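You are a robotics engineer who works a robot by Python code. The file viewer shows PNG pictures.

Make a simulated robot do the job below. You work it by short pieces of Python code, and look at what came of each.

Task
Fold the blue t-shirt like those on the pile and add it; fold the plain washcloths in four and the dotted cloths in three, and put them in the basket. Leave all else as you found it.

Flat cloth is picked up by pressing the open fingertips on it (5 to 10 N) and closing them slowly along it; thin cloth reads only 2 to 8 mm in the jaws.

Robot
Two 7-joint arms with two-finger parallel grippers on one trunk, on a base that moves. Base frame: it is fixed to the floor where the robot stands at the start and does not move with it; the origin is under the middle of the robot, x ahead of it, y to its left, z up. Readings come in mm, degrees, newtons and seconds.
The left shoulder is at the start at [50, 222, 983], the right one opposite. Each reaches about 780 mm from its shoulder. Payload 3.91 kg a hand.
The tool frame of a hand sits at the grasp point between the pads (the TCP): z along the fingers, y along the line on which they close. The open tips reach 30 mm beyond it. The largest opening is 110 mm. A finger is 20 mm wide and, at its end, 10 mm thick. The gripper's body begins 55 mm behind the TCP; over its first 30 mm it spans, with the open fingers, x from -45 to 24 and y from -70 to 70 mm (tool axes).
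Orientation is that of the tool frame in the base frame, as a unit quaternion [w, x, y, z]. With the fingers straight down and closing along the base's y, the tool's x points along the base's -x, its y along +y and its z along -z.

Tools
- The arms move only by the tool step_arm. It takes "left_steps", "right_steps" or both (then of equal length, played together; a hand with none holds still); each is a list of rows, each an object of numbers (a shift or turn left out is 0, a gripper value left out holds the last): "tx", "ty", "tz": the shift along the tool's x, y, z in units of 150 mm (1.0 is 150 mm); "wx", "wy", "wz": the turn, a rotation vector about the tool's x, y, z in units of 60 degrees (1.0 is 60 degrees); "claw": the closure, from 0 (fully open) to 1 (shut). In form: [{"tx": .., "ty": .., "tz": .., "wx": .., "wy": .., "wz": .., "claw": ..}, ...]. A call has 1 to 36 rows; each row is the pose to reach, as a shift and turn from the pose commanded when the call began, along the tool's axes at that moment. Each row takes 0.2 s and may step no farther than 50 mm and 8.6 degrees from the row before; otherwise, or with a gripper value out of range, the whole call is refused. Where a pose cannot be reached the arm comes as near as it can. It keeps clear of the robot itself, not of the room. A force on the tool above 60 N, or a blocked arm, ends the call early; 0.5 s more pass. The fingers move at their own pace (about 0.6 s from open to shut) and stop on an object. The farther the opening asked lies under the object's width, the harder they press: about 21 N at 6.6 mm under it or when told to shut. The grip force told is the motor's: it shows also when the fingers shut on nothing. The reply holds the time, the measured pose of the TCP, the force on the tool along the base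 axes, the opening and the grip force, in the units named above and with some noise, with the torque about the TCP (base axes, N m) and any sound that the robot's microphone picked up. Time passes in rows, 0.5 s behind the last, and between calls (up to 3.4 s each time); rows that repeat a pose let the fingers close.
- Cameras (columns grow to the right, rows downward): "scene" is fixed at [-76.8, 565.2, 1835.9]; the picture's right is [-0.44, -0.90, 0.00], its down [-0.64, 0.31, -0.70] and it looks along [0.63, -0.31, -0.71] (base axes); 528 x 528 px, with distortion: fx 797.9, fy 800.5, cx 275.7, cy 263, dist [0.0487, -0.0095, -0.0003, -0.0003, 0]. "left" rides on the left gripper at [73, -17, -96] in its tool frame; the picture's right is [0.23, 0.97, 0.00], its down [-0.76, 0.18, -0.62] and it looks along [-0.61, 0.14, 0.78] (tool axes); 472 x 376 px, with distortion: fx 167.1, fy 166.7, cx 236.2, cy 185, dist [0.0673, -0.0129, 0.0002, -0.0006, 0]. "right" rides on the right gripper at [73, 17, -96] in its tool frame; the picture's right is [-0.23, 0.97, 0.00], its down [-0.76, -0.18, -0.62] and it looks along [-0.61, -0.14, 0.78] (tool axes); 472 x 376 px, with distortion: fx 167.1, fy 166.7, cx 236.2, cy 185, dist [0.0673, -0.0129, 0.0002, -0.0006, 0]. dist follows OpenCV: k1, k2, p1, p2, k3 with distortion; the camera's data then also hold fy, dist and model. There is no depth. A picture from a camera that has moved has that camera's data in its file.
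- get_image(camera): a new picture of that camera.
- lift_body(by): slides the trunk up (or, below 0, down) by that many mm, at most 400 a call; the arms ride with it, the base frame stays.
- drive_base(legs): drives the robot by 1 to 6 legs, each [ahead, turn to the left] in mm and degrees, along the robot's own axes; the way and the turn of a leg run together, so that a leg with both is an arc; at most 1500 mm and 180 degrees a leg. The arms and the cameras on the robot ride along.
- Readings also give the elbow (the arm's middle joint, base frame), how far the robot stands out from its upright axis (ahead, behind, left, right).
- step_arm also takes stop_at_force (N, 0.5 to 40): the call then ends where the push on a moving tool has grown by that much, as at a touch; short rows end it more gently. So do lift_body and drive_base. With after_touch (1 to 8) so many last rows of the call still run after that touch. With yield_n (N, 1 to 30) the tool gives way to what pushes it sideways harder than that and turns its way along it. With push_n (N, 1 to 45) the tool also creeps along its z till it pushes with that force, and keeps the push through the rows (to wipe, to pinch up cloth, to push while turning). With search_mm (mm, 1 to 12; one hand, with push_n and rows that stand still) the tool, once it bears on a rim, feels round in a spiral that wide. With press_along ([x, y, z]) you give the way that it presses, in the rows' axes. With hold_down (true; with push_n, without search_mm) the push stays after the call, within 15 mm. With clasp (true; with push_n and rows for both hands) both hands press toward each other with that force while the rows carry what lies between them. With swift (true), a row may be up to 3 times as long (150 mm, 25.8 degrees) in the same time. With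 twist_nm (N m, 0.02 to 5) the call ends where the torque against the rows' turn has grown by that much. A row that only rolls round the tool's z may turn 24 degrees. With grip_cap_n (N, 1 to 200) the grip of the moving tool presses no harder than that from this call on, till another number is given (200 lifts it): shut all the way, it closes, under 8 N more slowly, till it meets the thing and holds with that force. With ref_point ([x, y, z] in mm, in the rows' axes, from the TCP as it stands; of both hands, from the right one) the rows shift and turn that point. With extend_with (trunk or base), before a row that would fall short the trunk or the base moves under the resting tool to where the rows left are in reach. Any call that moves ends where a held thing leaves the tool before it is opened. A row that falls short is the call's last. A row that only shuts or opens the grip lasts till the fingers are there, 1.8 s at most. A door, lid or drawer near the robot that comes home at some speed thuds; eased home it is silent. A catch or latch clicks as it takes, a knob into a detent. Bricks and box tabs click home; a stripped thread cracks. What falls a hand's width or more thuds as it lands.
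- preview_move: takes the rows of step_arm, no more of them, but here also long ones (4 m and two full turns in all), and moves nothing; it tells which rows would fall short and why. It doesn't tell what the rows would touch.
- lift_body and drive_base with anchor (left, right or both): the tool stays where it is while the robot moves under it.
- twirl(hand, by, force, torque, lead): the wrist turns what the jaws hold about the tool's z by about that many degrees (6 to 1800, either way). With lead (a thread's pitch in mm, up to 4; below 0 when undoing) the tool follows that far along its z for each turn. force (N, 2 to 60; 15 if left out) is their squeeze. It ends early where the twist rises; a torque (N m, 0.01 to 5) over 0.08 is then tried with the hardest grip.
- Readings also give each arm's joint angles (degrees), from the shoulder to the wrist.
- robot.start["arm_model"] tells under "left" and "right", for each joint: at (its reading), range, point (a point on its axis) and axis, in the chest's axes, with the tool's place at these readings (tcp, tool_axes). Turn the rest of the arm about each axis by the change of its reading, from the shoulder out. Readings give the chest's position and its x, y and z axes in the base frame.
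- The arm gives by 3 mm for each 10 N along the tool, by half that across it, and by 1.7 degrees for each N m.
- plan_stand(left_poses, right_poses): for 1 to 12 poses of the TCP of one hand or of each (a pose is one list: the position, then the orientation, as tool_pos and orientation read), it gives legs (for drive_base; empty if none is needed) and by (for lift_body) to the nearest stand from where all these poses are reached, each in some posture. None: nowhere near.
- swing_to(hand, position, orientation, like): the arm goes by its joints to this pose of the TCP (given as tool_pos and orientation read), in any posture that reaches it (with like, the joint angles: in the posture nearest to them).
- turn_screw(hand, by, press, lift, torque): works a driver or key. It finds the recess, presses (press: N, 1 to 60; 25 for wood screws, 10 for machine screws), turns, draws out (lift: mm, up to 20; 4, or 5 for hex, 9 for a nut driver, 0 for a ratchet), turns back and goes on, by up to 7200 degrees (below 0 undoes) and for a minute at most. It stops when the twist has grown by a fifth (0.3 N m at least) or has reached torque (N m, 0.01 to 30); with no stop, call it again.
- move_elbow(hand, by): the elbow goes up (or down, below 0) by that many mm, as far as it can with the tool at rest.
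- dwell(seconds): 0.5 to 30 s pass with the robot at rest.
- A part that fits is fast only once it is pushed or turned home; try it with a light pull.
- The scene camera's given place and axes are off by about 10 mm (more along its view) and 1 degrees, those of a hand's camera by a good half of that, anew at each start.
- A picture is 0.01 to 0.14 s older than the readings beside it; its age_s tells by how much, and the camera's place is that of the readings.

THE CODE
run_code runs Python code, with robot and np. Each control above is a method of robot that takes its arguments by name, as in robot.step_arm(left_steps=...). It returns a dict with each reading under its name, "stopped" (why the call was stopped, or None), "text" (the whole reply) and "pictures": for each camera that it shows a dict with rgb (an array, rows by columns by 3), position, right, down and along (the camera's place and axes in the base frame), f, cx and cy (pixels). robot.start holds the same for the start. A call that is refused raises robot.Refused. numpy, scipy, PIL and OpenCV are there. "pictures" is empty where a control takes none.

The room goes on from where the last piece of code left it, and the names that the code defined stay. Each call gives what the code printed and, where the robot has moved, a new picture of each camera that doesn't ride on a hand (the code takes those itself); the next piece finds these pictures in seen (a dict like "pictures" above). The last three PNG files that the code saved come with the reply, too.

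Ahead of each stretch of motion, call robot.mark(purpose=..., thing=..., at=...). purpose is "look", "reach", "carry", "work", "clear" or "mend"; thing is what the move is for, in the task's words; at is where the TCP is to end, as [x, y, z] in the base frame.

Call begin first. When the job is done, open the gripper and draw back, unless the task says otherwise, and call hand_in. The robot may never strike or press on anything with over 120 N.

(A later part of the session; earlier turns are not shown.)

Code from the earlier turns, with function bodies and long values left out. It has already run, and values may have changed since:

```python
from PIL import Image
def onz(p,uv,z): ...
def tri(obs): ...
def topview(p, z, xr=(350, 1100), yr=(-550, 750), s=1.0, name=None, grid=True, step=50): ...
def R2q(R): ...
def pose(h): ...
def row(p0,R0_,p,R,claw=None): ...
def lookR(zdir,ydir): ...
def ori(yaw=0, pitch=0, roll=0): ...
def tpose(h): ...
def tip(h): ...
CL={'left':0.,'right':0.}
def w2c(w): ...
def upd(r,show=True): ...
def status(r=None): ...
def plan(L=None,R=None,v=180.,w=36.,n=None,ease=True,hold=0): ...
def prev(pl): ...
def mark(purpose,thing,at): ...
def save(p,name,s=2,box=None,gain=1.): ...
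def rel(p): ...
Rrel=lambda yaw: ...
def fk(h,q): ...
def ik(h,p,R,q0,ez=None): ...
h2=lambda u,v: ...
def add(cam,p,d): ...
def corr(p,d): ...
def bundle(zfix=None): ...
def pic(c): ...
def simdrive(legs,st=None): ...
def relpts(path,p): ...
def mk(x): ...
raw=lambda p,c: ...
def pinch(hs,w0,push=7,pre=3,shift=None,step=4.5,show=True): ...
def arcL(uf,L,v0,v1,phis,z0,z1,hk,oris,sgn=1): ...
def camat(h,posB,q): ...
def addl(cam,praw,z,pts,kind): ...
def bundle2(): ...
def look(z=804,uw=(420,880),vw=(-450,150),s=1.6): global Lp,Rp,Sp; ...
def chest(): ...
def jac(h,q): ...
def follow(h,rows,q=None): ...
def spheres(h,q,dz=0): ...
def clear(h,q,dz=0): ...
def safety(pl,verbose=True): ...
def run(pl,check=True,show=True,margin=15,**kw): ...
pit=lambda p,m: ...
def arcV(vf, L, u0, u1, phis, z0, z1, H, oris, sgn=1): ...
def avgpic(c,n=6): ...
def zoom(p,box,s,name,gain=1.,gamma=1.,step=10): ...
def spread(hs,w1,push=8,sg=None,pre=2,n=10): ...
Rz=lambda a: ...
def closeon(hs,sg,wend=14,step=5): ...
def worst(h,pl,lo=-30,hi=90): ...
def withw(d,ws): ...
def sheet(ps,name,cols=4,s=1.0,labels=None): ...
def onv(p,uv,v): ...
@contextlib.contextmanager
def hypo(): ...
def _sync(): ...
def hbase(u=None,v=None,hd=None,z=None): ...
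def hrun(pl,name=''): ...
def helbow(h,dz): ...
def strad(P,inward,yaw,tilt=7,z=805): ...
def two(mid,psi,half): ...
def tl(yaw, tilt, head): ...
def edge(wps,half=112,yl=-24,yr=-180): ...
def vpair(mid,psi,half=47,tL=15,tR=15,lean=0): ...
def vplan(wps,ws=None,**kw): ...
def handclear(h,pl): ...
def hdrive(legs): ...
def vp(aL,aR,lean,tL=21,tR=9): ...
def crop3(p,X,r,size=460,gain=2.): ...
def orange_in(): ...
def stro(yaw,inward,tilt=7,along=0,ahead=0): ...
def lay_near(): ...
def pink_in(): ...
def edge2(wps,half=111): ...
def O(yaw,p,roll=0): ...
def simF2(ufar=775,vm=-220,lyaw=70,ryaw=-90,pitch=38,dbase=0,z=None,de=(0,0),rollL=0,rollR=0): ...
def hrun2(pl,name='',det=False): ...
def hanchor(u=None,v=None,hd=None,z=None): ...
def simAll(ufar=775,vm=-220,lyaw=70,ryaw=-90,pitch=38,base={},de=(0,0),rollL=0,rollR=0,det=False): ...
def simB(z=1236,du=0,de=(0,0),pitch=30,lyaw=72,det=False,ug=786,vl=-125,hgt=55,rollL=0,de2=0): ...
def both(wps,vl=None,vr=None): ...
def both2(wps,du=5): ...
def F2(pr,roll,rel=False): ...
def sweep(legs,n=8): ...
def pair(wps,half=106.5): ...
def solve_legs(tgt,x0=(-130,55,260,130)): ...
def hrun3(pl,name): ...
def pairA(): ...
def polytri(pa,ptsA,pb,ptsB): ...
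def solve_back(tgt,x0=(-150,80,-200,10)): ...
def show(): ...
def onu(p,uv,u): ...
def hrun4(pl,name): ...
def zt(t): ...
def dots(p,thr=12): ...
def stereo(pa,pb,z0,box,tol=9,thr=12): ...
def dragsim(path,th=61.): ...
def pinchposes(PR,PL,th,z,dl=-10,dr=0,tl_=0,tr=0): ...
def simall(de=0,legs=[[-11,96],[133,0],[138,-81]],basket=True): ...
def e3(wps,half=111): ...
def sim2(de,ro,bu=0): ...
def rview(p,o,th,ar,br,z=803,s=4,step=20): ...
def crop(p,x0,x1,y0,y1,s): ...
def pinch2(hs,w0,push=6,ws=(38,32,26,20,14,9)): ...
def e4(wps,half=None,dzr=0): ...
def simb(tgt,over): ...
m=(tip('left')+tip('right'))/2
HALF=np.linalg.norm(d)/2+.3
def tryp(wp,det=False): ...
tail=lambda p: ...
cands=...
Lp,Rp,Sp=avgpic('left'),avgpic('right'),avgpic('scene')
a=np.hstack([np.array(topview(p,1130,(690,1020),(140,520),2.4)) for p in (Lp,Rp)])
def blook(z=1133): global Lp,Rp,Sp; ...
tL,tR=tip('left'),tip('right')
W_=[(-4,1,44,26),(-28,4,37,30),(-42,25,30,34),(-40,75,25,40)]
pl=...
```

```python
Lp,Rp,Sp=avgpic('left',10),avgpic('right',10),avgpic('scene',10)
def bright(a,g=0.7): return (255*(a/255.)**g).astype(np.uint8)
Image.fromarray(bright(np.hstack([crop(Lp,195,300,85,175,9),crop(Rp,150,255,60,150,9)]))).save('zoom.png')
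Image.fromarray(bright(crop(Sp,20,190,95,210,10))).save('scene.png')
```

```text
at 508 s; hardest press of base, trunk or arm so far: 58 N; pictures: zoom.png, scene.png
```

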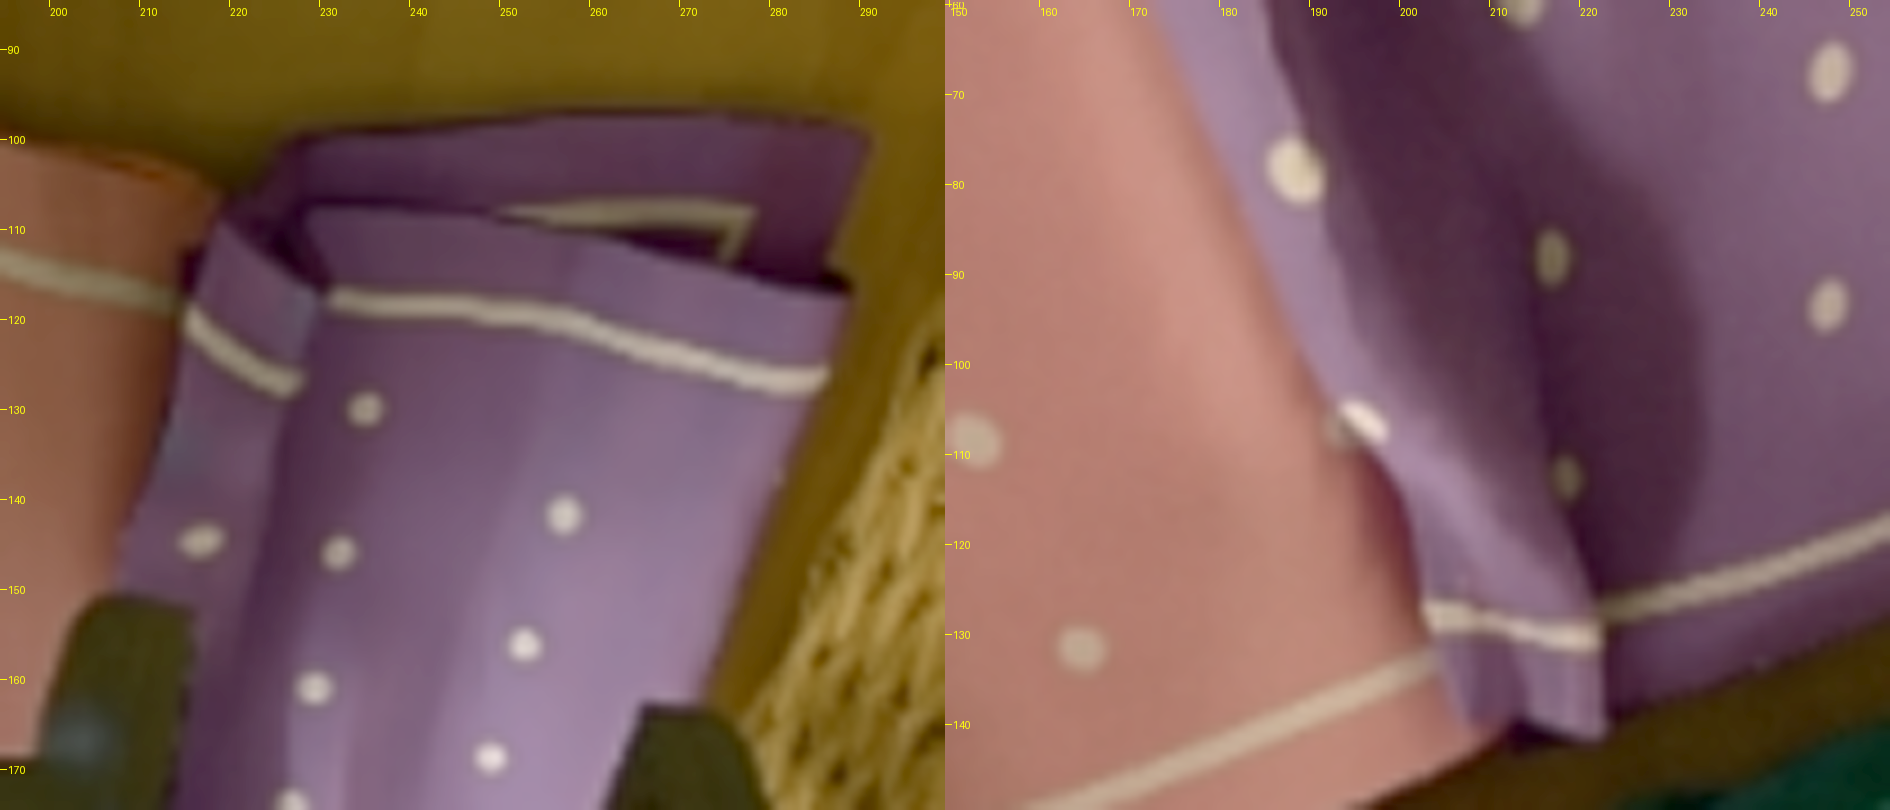

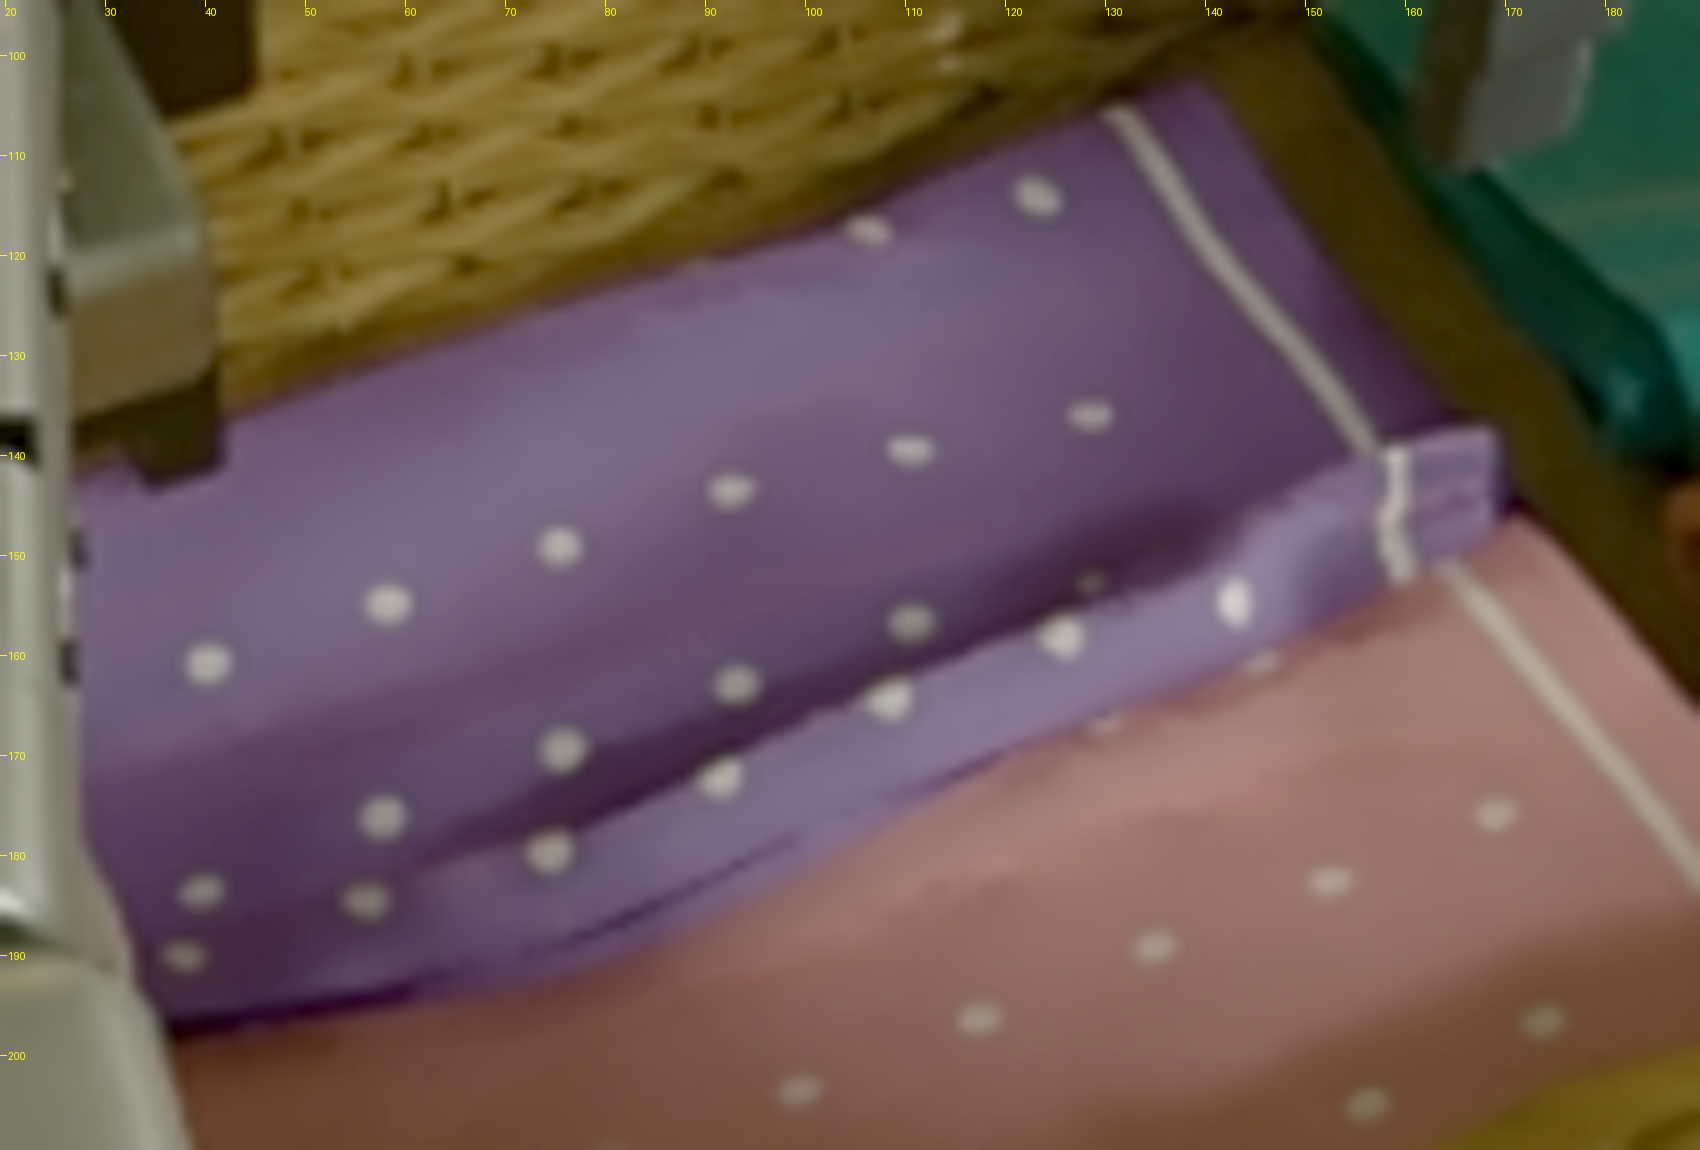

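```python
print('R top corner',tri([(Rp,(222.7,141.5)),(Sp,(168.8,137.3))]))
print('R line top',tri([(Rp,(221.5,130.3)),(Sp,(159,139.8))]))
print('R line bottom',tri([(Rp,(203.2,127.7)),(Sp,(159.8,152.3))]))
print('band dots',tri([(Rp,(196,106)),(Sp,(143,154.7))]),tri([(Rp,(188.5,78.5)),(Sp,(125.7,158.2))]),tri([(Lp,(216.8,144.7)),(Sp,(37.9,190))]))
print('B dots',tri([(Rp,(217,88)),(Sp,(128.5,152.8))]),tri([(Lp,(232,146)),(Sp,(39.7,183.5))]),tri([(Lp,(229.5,161)),(Sp,(57.8,176))]))
print('B row2',tri([(Rp,(247.7,93.3)),(Sp,(128.4,136))]),tri([(Lp,(257.2,141.8)),(Sp,(40.3,160.9))]),tri([(Lp,(252.8,156.2)),(Sp,(58.2,154.9))]))
print('far corner',tri([(Rp,(288.3,116.3)),(Sp,(138.5,102.3))]))
print('pink dots',tri([(Rp,(164.7,131.5)),(Sp,(169,175.8))]),tri([(Rp,(152.8,108.5)),(Sp,(152.5,182.6))]))
for z in (1140,1150,1160): print(z,onz(Lp,(227.5,127.3),z).round(),onz(Lp,(215.3,120),z).round(),onz(Lp,(230.5,117),z).round())
```

```text
R top corner (array([ 854. ,  191.4, 1147.6]), [np.float64(1.2), np.float64(1.2)])
R line top (array([ 856.7,  205.3, 1147.3]), [np.float64(1.1), np.float64(1.1)])
R line bottom (array([ 837.2,  214.6, 1141.9]), [np.float64(1.0), np.float64(1.0)])
band dots (array([ 836.7,  239.9, 1148.6]), [np.float64(1.0), np.float64(1.0)]) (array([ 838.4,  264.5, 1151.9]), [np.float64(0.9), np.float64(0.9)]) (array([ 839. ,  389. , 1149.6]), [np.float64(1.5), np.float64(1.5)])
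B dots (array([ 869.5,  247.6, 1133.9]), [np.float64(0.5), np.float64(0.5)]) (array([ 871.8,  377.6, 1132.2]), [np.float64(1.6), np.float64(1.6)]) (array([ 873.1,  351.2, 1132.7]), [np.float64(1.7), np.float64(1.7)])
B row2 (array([ 907.1,  230.6, 1132.5]), [np.float64(1.1), np.float64(1.1)]) (array([ 946.1,  359.4, 1102.6]), [np.float64(11.5), np.float64(11.5)]) (array([ 947.8,  329.6, 1101. ]), [np.float64(9.9), np.float64(9.9)])
far corner (array([ 957.4,  187.6, 1145.6]), [np.float64(0.4), np.float64(0.4)])
pink dots (array([ 795.1,  223. , 1132.9]), [np.float64(1.0), np.float64(1.0)]) (array([ 795.3,  248. , 1131.9]), [np.float64(0.9), np.float64(0.9)])
1140 [ 854.  411. 1140.] [ 836.  419. 1140.] [ 855.  424. 1140.]
1150 [ 849.  415. 1150.] [ 831.  422. 1150.] [ 850.  427. 1150.]
1160 [ 844.  419. 1160.] [ 827.  426. 1160.] [ 845.  430. 1160.]
at 508 s; hardest press of base, trunk or arm so far: 58 N; pictures: none, as the robot has not moved
```

```python
W_=[(872,1180,14,8),(881,1146,9,2),(878,1138,8,2),(865,1139,8,2),(855,1144,8,2),(844,1149,8,2),(830,1148,9,2),(812,1146,10,2),(806,1175,14,2),(812,1235,22,30)]
pl=plan(L=[((u-2,410,z),O(-90,p),w) for u,z,p,w in W_],R=[((u,212,z),O(-90,p),w) for u,z,p,w in W_],v=70,w=25)
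prev(pl); handclear('left',pl); handclear('right',pl); safety(pl)
with hypo(): print(hrun2(pl))
```

```text
rows 21 | every row is in reach
   left hand to basket {'front': (48, 14)}
   right hand to basket {'front': (49, 14)}
  left end elbow [ 474.  505. 1339.] q [116.  43. -92.  77.  97. -89. -67.] ['basketfront:hand 44 (row 14)', 'wall:hand 54 (row 9)', 'bed:elbow 52 (row 19)']
  right end elbow [ 641.  -59. 1395.] q [ 123.   -5. -100.   59.  -76.   91.  -16.] ['basketfront:hand 45 (row 14)', 'wall:hand 52 (row 9)']
{'left': (0, 22, 6, 44), 'right': (0, 3, 2, 45)}
at 508 s; hardest press of base, trunk or arm so far: 58 N; pictures: scene
```

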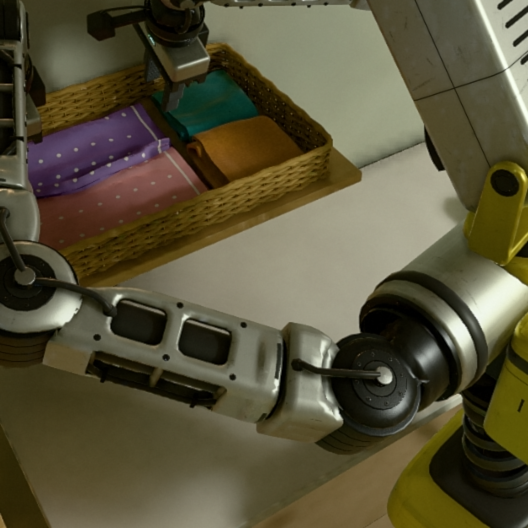

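```python
mk=lambda W_,v:plan(L=[((u-2,410,z),O(-90,p),w) for u,z,p,w in W_],R=[((u,212,z),O(-90,p),w) for u,z,p,w in W_],v=v,w=25)
mark('mend','purple dotted cloth',(875,311,1168))
r=run(mk([(872,1182,14,10),(879,1138,8,3)],110),margin=15)
pl=mk([(866,1139,8,3),(856,1144,8,3),(845,1149,8,3),(831,1148,9,3),(812,1146,10,3),(806,1172,14,3),(815,1235,22,3)],50)
mark('mend','purple dotted cloth',(804,311,1263))
r=run(pl,margin=15)
blook()
```

```text
left end elbow [ 562.  423. 1305.] q [105.  21. -97.  40.  99. -92. -84.] ['wall:hand 52 (row 7)', 'bed:elbow 58 (row 1)']
  right end elbow [ 636.   25. 1300.] q [ 105.  -22. -104.   11.  -74.   94.  -45.] ['basketfront:elbow 56 (row 7)', 'wall:hand 51 (row 7)']
left tip [ 876.6  410.  1137.4] z [ 0.14  0.   -0.99] y [0.99 0.01 0.14] F [0.9, 1.6, 1.7] w 3.4 g 0.0 elb [ 562.  423. 1305.] q [104.3, 21.1, -96.3, 40.3, 98.5, -91.6, -83.1]
right tip [ 878.9  211.9 1138.2] z [ 0.14 -0.   -0.99] y [ 0.99 -0.    0.14] F [0.5, 2.4, -0.4] w 3.5 g 0.0 elb [ 636.   24. 1300.] q [104.7, -21.5, -103.4, 11.3, -74.9, 94.2, -45.1]
t 510.1 base [314.  51.] 12.5 chest [ 311.   49. 1236.]
{"left joints allow a turn about the tool's z of": [90.0, -260.0], "right joints allow a turn about the tool's z of": [220.0, -130.0], 'hardest press of base, trunk or arm so far': '58 N'}
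  left end elbow [ 477.  503. 1338.] q [116.  42. -92.  77.  97. -89. -67.] ['basketfront:hand 43 (row 8)', 'wall:hand 56 (row 1)', 'bed:elbow 52 (row 13)']
  right end elbow [ 642.  -58. 1393.] q [ 123.   -5. -100.   58.  -77.   91.  -17.] ['basketfront:hand 44 (row 8)', 'wall:hand 54 (row 1)']
left tip [ 813.4  410.5 1235.8] z [ 0.37 -0.   -0.93] y [ 0.93 -0.    0.37] F [1.0, -1.2, -1.6] w 3.4 g 0.1 elb [ 476.  503. 1341.] q [116.8, 42.1, -93.1, 76.3, 97.6, -88.8, -67.5]
right tip [ 815.7  211.9 1234.8] z [ 0.37  0.   -0.93] y [ 0.93 -0.    0.37] F [-1.5, 3.0, -1.0] w 3.5 g 0.1 elb [ 643.  -58. 1391.] q [122.4, -4.9, -99.5, 57.9, -77.4, 91.1, -16.7]
t 514.1 base [314.  51.] 12.5 chest [ 311.   49. 1236.]
{"left joints allow a turn about the tool's z of": [100.0, -240.0], "right joints allow a turn about the tool's z of": [190.0, -150.0], 'hardest press of base, trunk or arm so far': '58 N'}
at 514 s; hardest press of base, trunk or arm so far: 58 N; pictures: scene, hands.png, scene.png, tops.png
```

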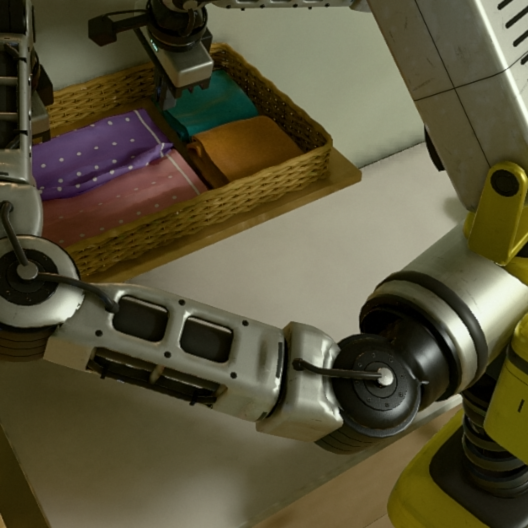

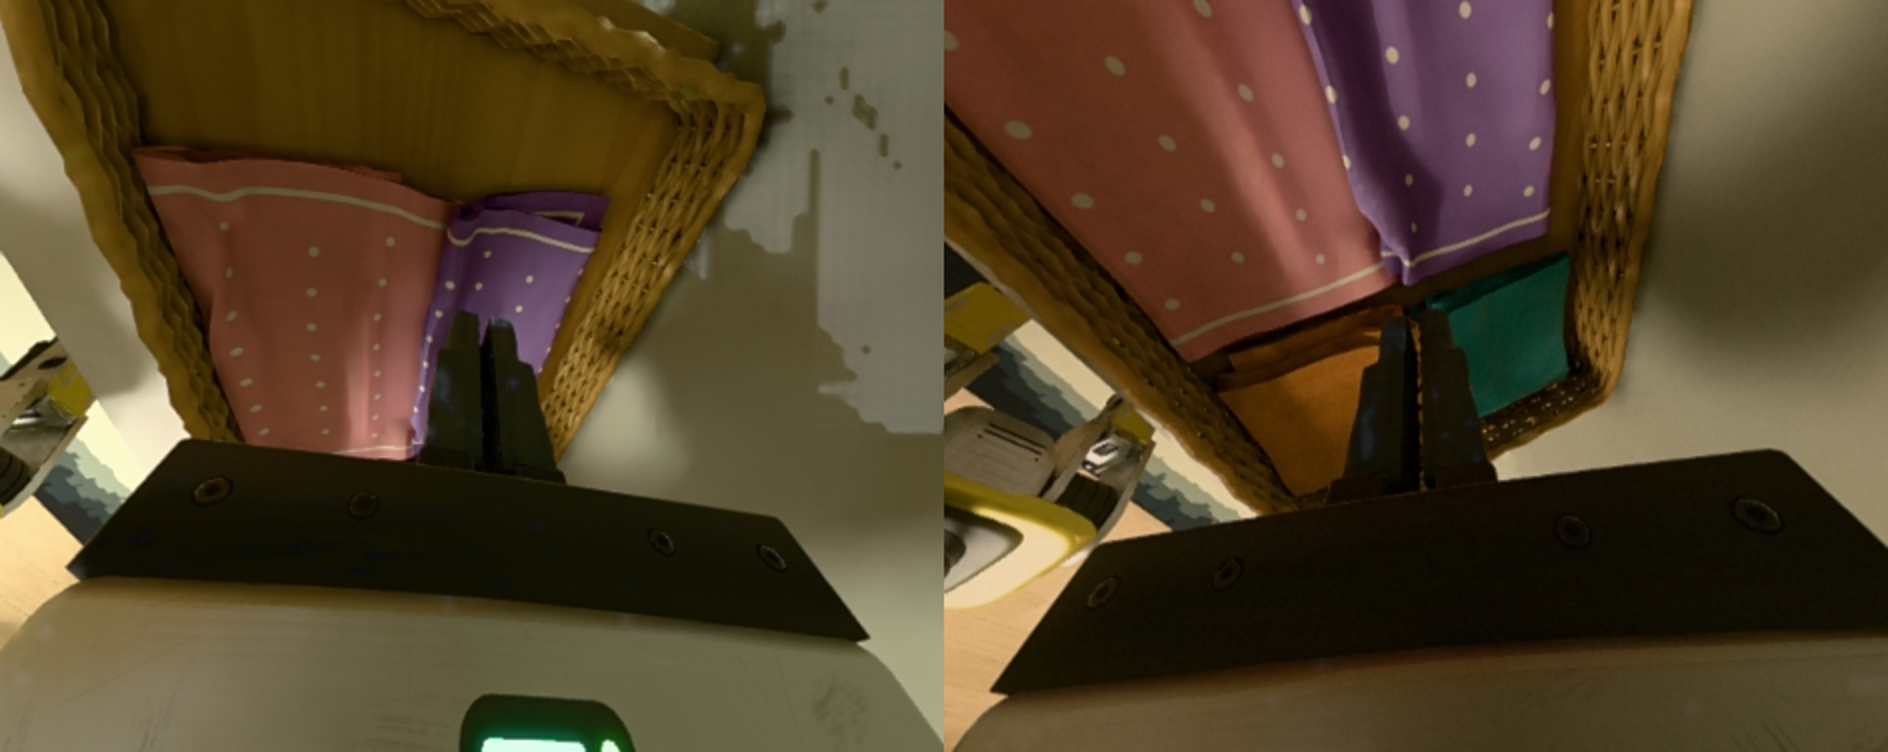

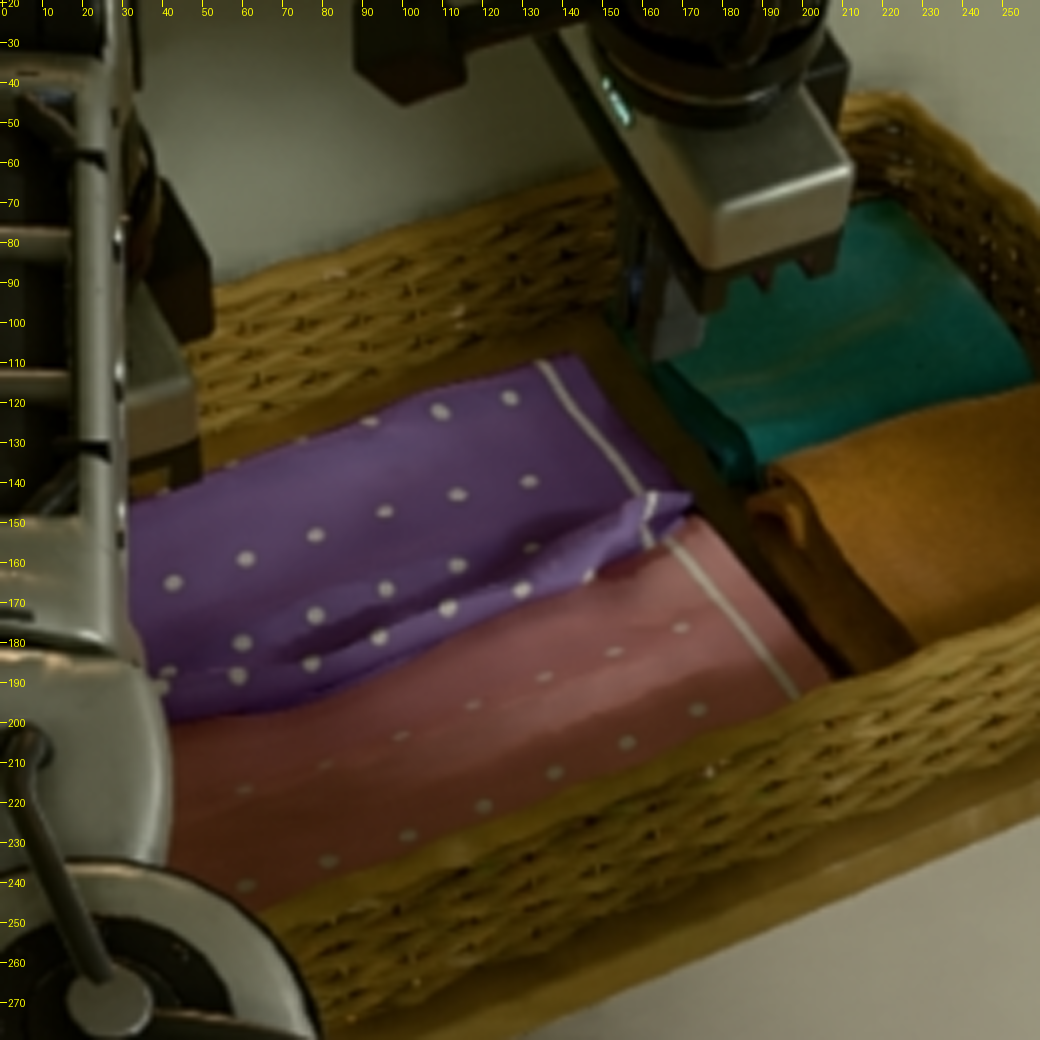

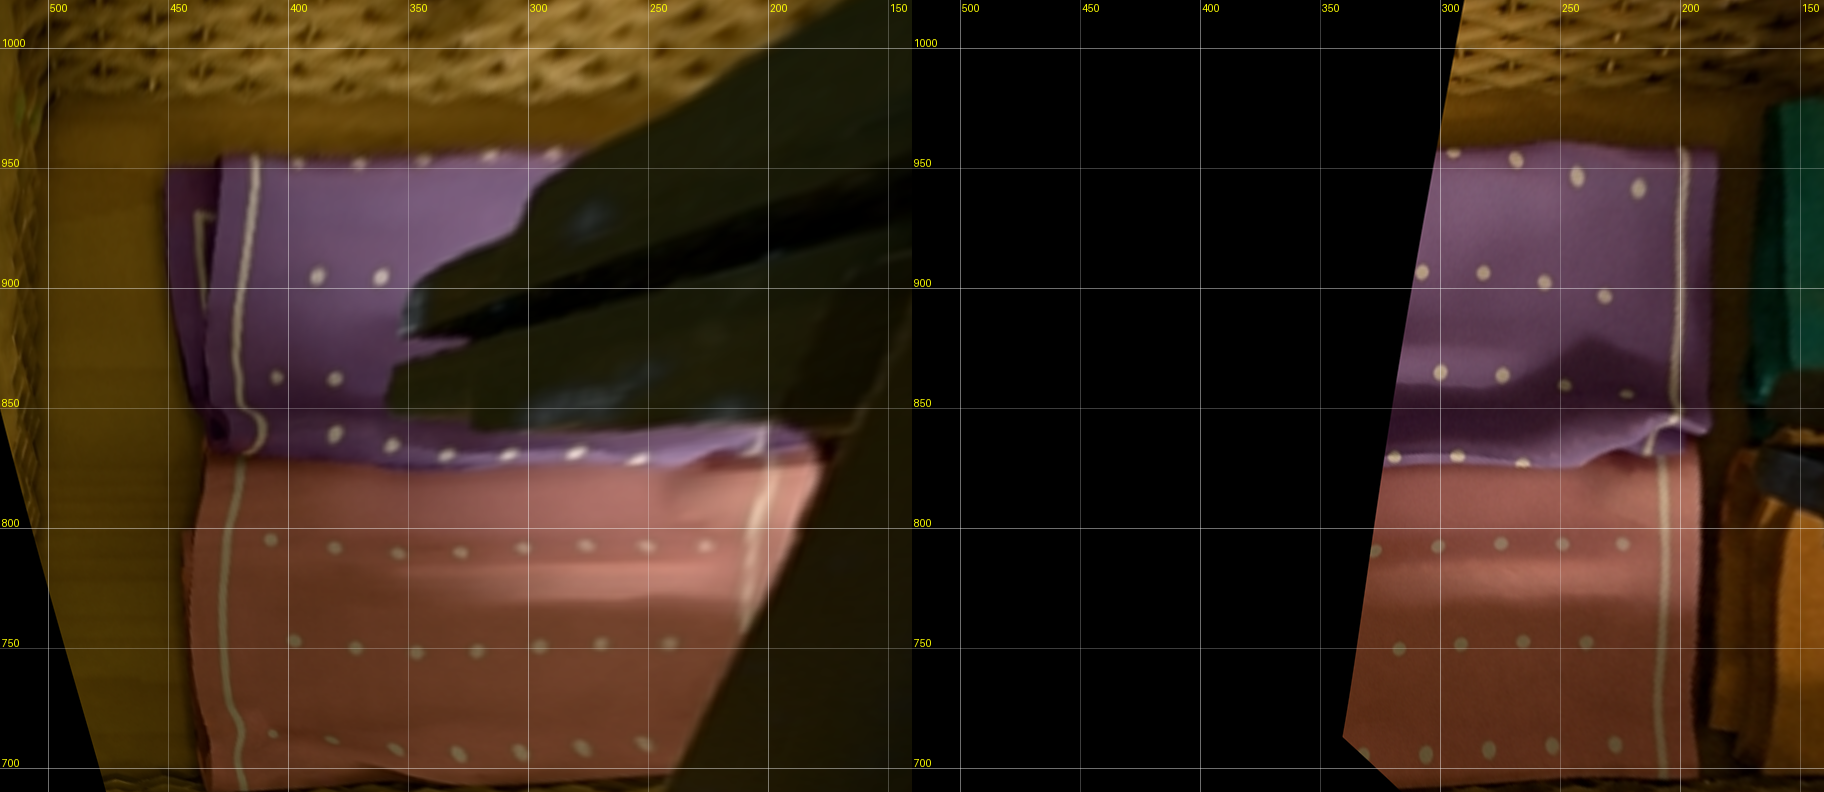

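```python
mk=lambda W_,v:plan(L=[((u,398,z),O(-90,p),w) for u,z,p,w in W_],R=[((u,230,z),O(-90,p),w) for u,z,p,w in W_],v=v,w=25)
pl=mk([(900,1185,26,None),(919,1139,27,None)],120)
prev(pl); handclear('left',pl); handclear('right',pl)
with hypo():
    hrun2(pl); p2=mk([(941,1138,27,None)],25); handclear('left',p2); handclear('right',p2); hrun4(p2,'slide')
mark('mend','purple dotted cloth',(927,314,1165))
r=run(pl,margin=15)
pl=mk([(941,1139,27,None)],25)
for k in pl: pl[k]=[dict(tx=0,claw=CL[k.split('_')[0]])]*3+pl[k]
pa=tpose('left')[1].inv().apply([0,0,-1]).tolist()
r=run(pl,margin=15,push_n=4,press_along=pa)
blook()
```

```text
rows 8 | every row is in reach
   left hand to basket {'far': (53, 8), 'left': (42, 8)}
   right hand to basket {'far': (53, 8)}
   left hand to basket {'far': (31, 6), 'left': (41, 5)}
   right hand to basket {'far': (31, 6)}
slide {'left': (0, 43, 6), 'right': (2, 2, 2)} {'left': {'shelf': 67, 'wall': 29}, 'right': {'shelf': 66, 'basketfront': 44, 'wall': 30}} [array([ 558.,  435., 1294.]), array([ 641.,   21., 1289.])] [array([102.,  24., -95.,  48.,  93., -71., -78.]), array([102., -21., -94.,  17., -99.,  80., -40.])]
  left end elbow [ 540.  459. 1297.] q [103.  29. -96.  58.  92. -71. -73.] ['shelf:hand 68 (row 8)', 'wall:hand 51 (row 8)', 'bed:elbow 60 (row 1)']
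  right end elbow [ 653.   -5. 1313.] q [ 107.  -15. -108.   33.  -86.   79.  -30.] ['shelf:hand 68 (row 8)', 'basketfront:elbow 66 (row 8)', 'wall:hand 51 (row 8)']
left tip [ 919.   397.9 1138.9] z [ 0.46 -0.   -0.89] y [ 0.89 -0.    0.46] F [0.4, 0.4, -0.1] w 3.4 g 0.1 elb [ 540.  460. 1295.] q [103.0, 29.5, -94.7, 58.4, 90.9, -71.3, -72.9]
right tip [ 918.9  229.4 1139.4] z [ 0.45 -0.   -0.89] y [ 0.89 -0.    0.45] F [-0.1, 0.6, 1.3] w 3.5 g 0.1 elb [ 653.   -5. 1313.] q [107.0, -15.0, -107.2, 32.7, -86.3, 78.8, -29.9]
t 516.2 base [314.  51.] 12.5 chest [ 311.   49. 1236.]
{"left joints allow a turn about the tool's z of": [100.0, -240.0], "right joints allow a turn about the tool's z of": [200.0, -140.0], 'hardest press of base, trunk or arm so far': '58 N'}
  left end elbow [ 558.  434. 1293.] q [102.  24. -94.  47.  92. -72. -78.] ['shelf:hand 68 (row 1)', 'wall:hand 29 (row 9)']
  right end elbow [ 640.   23. 1289.] q [102. -21. -95.  16. -99.  80. -40.] ['shelf:hand 67 (row 9)', 'basketfront:elbow 45 (row 9)', 'wall:hand 31 (row 9)']
left tip [ 939.9  398.  1131. ] z [ 0.45  0.01 -0.89] y [0.89 0.   0.45] F [-1.8, -2.1, 5.3] w 3.1 g 0.0 elb [ 558.  437. 1288.] q [101.0, 24.0, -93.9, 48.5, 91.0, -70.9, -77.0]
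right tip [ 939.   230.  1132.9] z [ 0.45  0.   -0.89] y [ 0.89 -0.    0.45] F [-0.2, 0.6, 1.2] w 3.5 g 0.1 elb [ 630.   37. 1284.] q [101.8, -24.6, -107.0, 9.1, -86.1, 78.4, -43.2]
t 518.4 base [313.  51.] 12.5 chest [ 310.   49. 1236.]
{"left joints allow a turn about the tool's z of": [90.0, -250.0], "right joints allow a turn about the tool's z of": [210.0, -130.0], 'hardest press of base, trunk or arm so far': '58 N'}
at 518 s; hardest press of base, trunk or arm so far: 58 N; pictures: scene, hands.png, scene.png, tops.png
```

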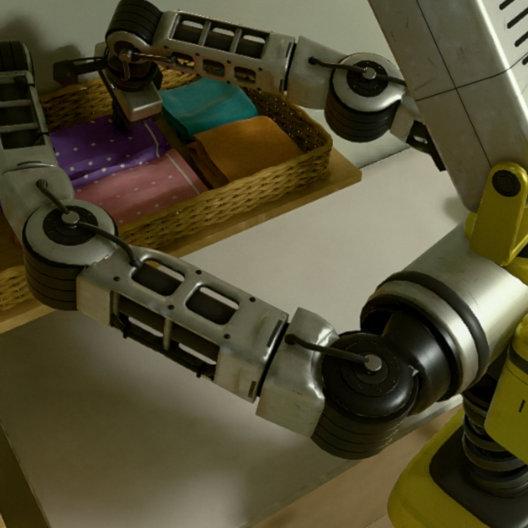

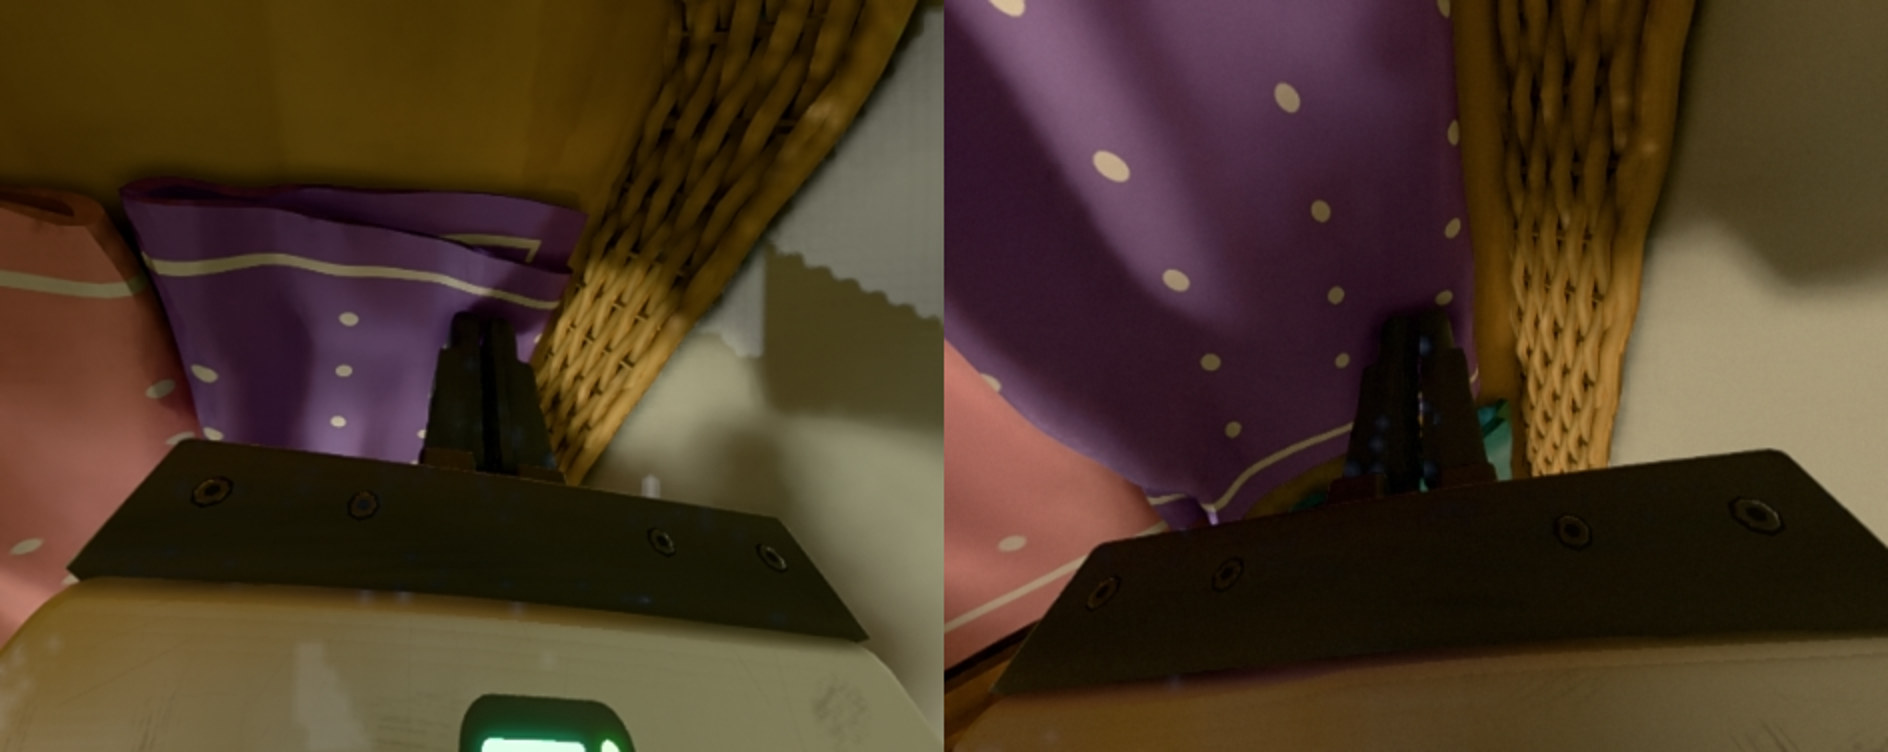

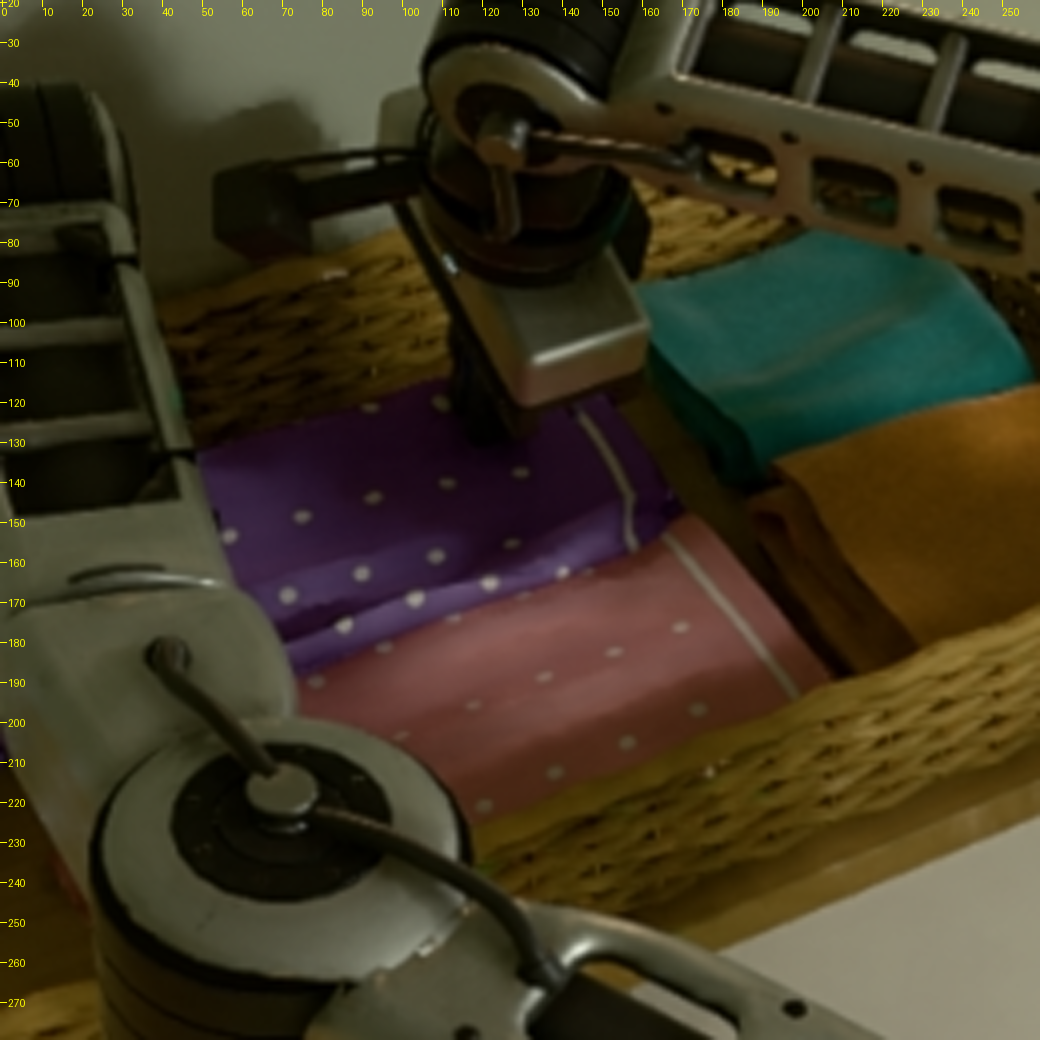

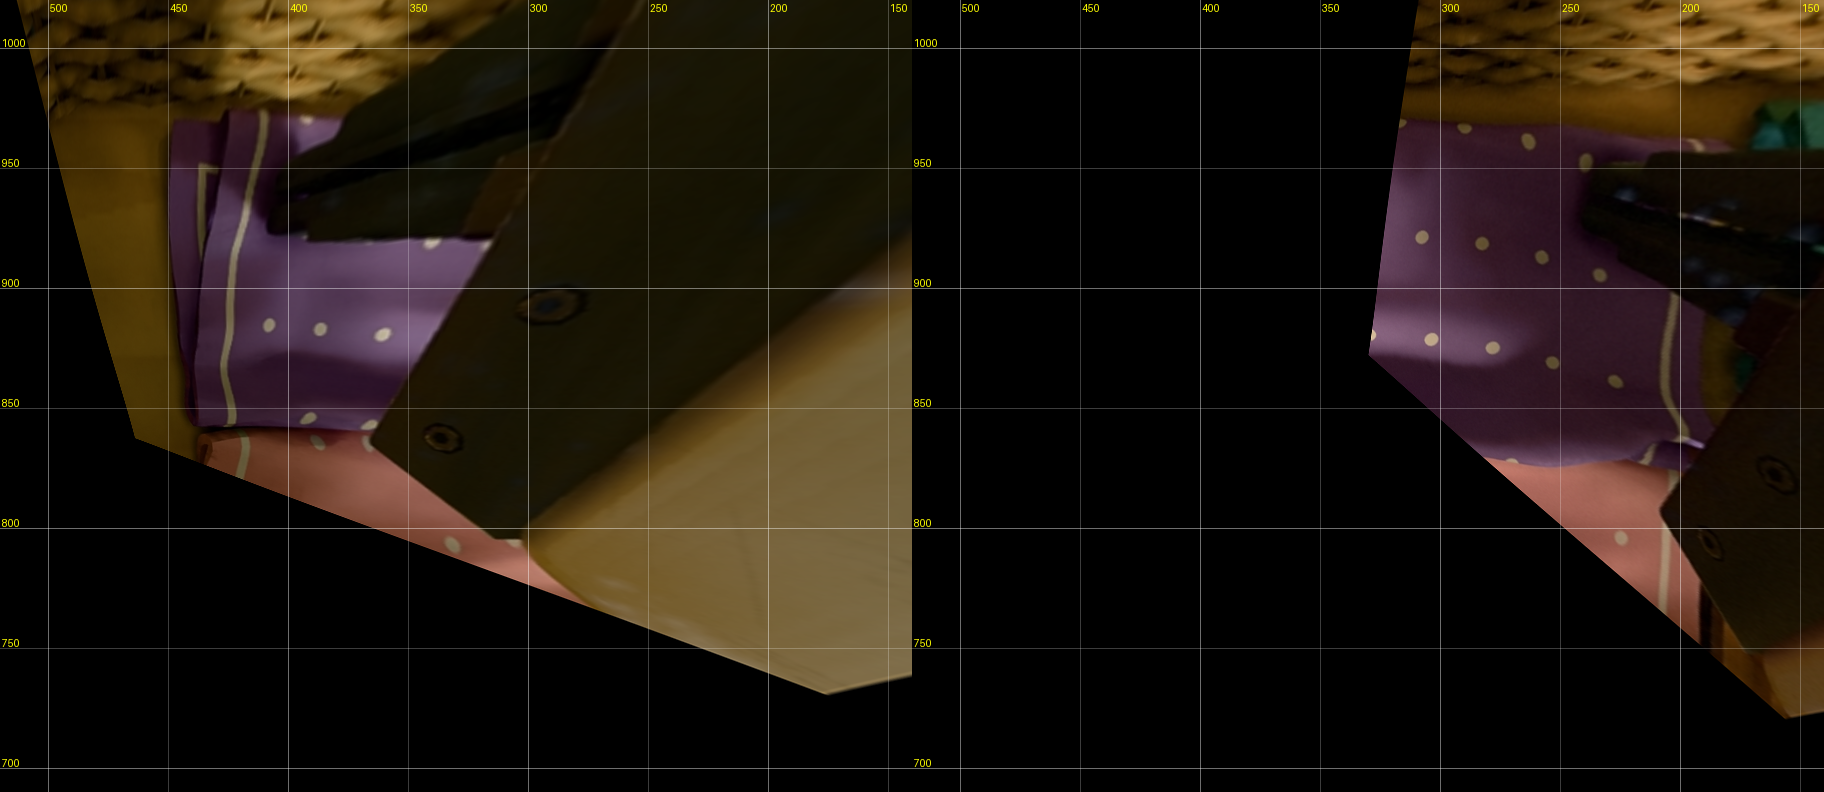

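```python
tR=tip('right')
pl=plan(R=[((939,229,tR[2]+1.5),O(-90,37),None),((939.5,229,tR[2]+1.5),O(-90,37),None)],v=25,w=25)
with hypo():
    hrun4(pl,'lean'); p2=plan(R=[((955,228,tR[2]+2),O(-90,40),None)],v=22); handclear('right',p2); hrun4(p2,'slide')
pl=plan(R=[((938,229,tR[2]+1.5),O(-90,36),None),((955,228,tR[2]+2),O(-90,40),None)],v=18,w=15)
prev(pl)
mark('mend','purple dotted cloth',(936,228,1158))
pa=tpose('right')[1].inv().apply([0,0,-1]).tolist()
r=run(pl,margin=15,push_n=5,press_along=pa)
blook()
```

```text
lean {'right': (0, 3, 2)} {'right': {'shelf': 45, 'basketfront': 50, 'wall': 34}} [array([ 659.,  -19., 1317.])] [array([ 108.,  -12., -112.,   42.,  -93.,   71.,  -21.])]
   right hand to basket {'far': (18, 5)}
slide {'right': (0, 10, 2)} {'right': {'shelf': 41, 'basketfront': 66, 'wall': 42}} [array([ 658.,  -15., 1313.])] [array([ 107.,  -13., -114.,   40.,  -95.,   69.,  -21.])]
rows 9 | every row is in reach
  right end elbow [ 658.  -15. 1312.] q [ 107.  -13. -114.   40.  -95.   69.  -21.] ['shelf:hand 41 (row 9)', 'basketfront:elbow 49 (row 1)', 'wall:hand 33 (row 1)']
left tip [ 940.   397.8 1131. ] z [ 0.45  0.01 -0.89] y [0.89 0.   0.45] F [-0.4, -0.2, 4.3] w 3.0 g 0.0 elb [ 558.  438. 1288.] q [100.9, 24.1, -93.9, 48.6, 91.0, -70.8, -77.0]
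right tip [ 954.9  228.1 1134.6] z [ 0.64  0.   -0.77] y [0.77 0.   0.64] F [-3.4, 1.8, 2.2] w 3.3 g 0.0 elb [ 664.  -19. 1303.] q [104.5, -11.9, -107.3, 40.2, -102.3, 71.1, -21.1]
t 520.7 base [314.  51.] 12.5 chest [ 310.   49. 1237.]
{"right joints allow a turn about the tool's z of": [190.0, -150.0], 'hardest press of base, trunk or arm so far': '58 N'}
at 521 s; hardest press of base, trunk or arm so far: 58 N; pictures: scene, hands.png, scene.png, tops.png
```

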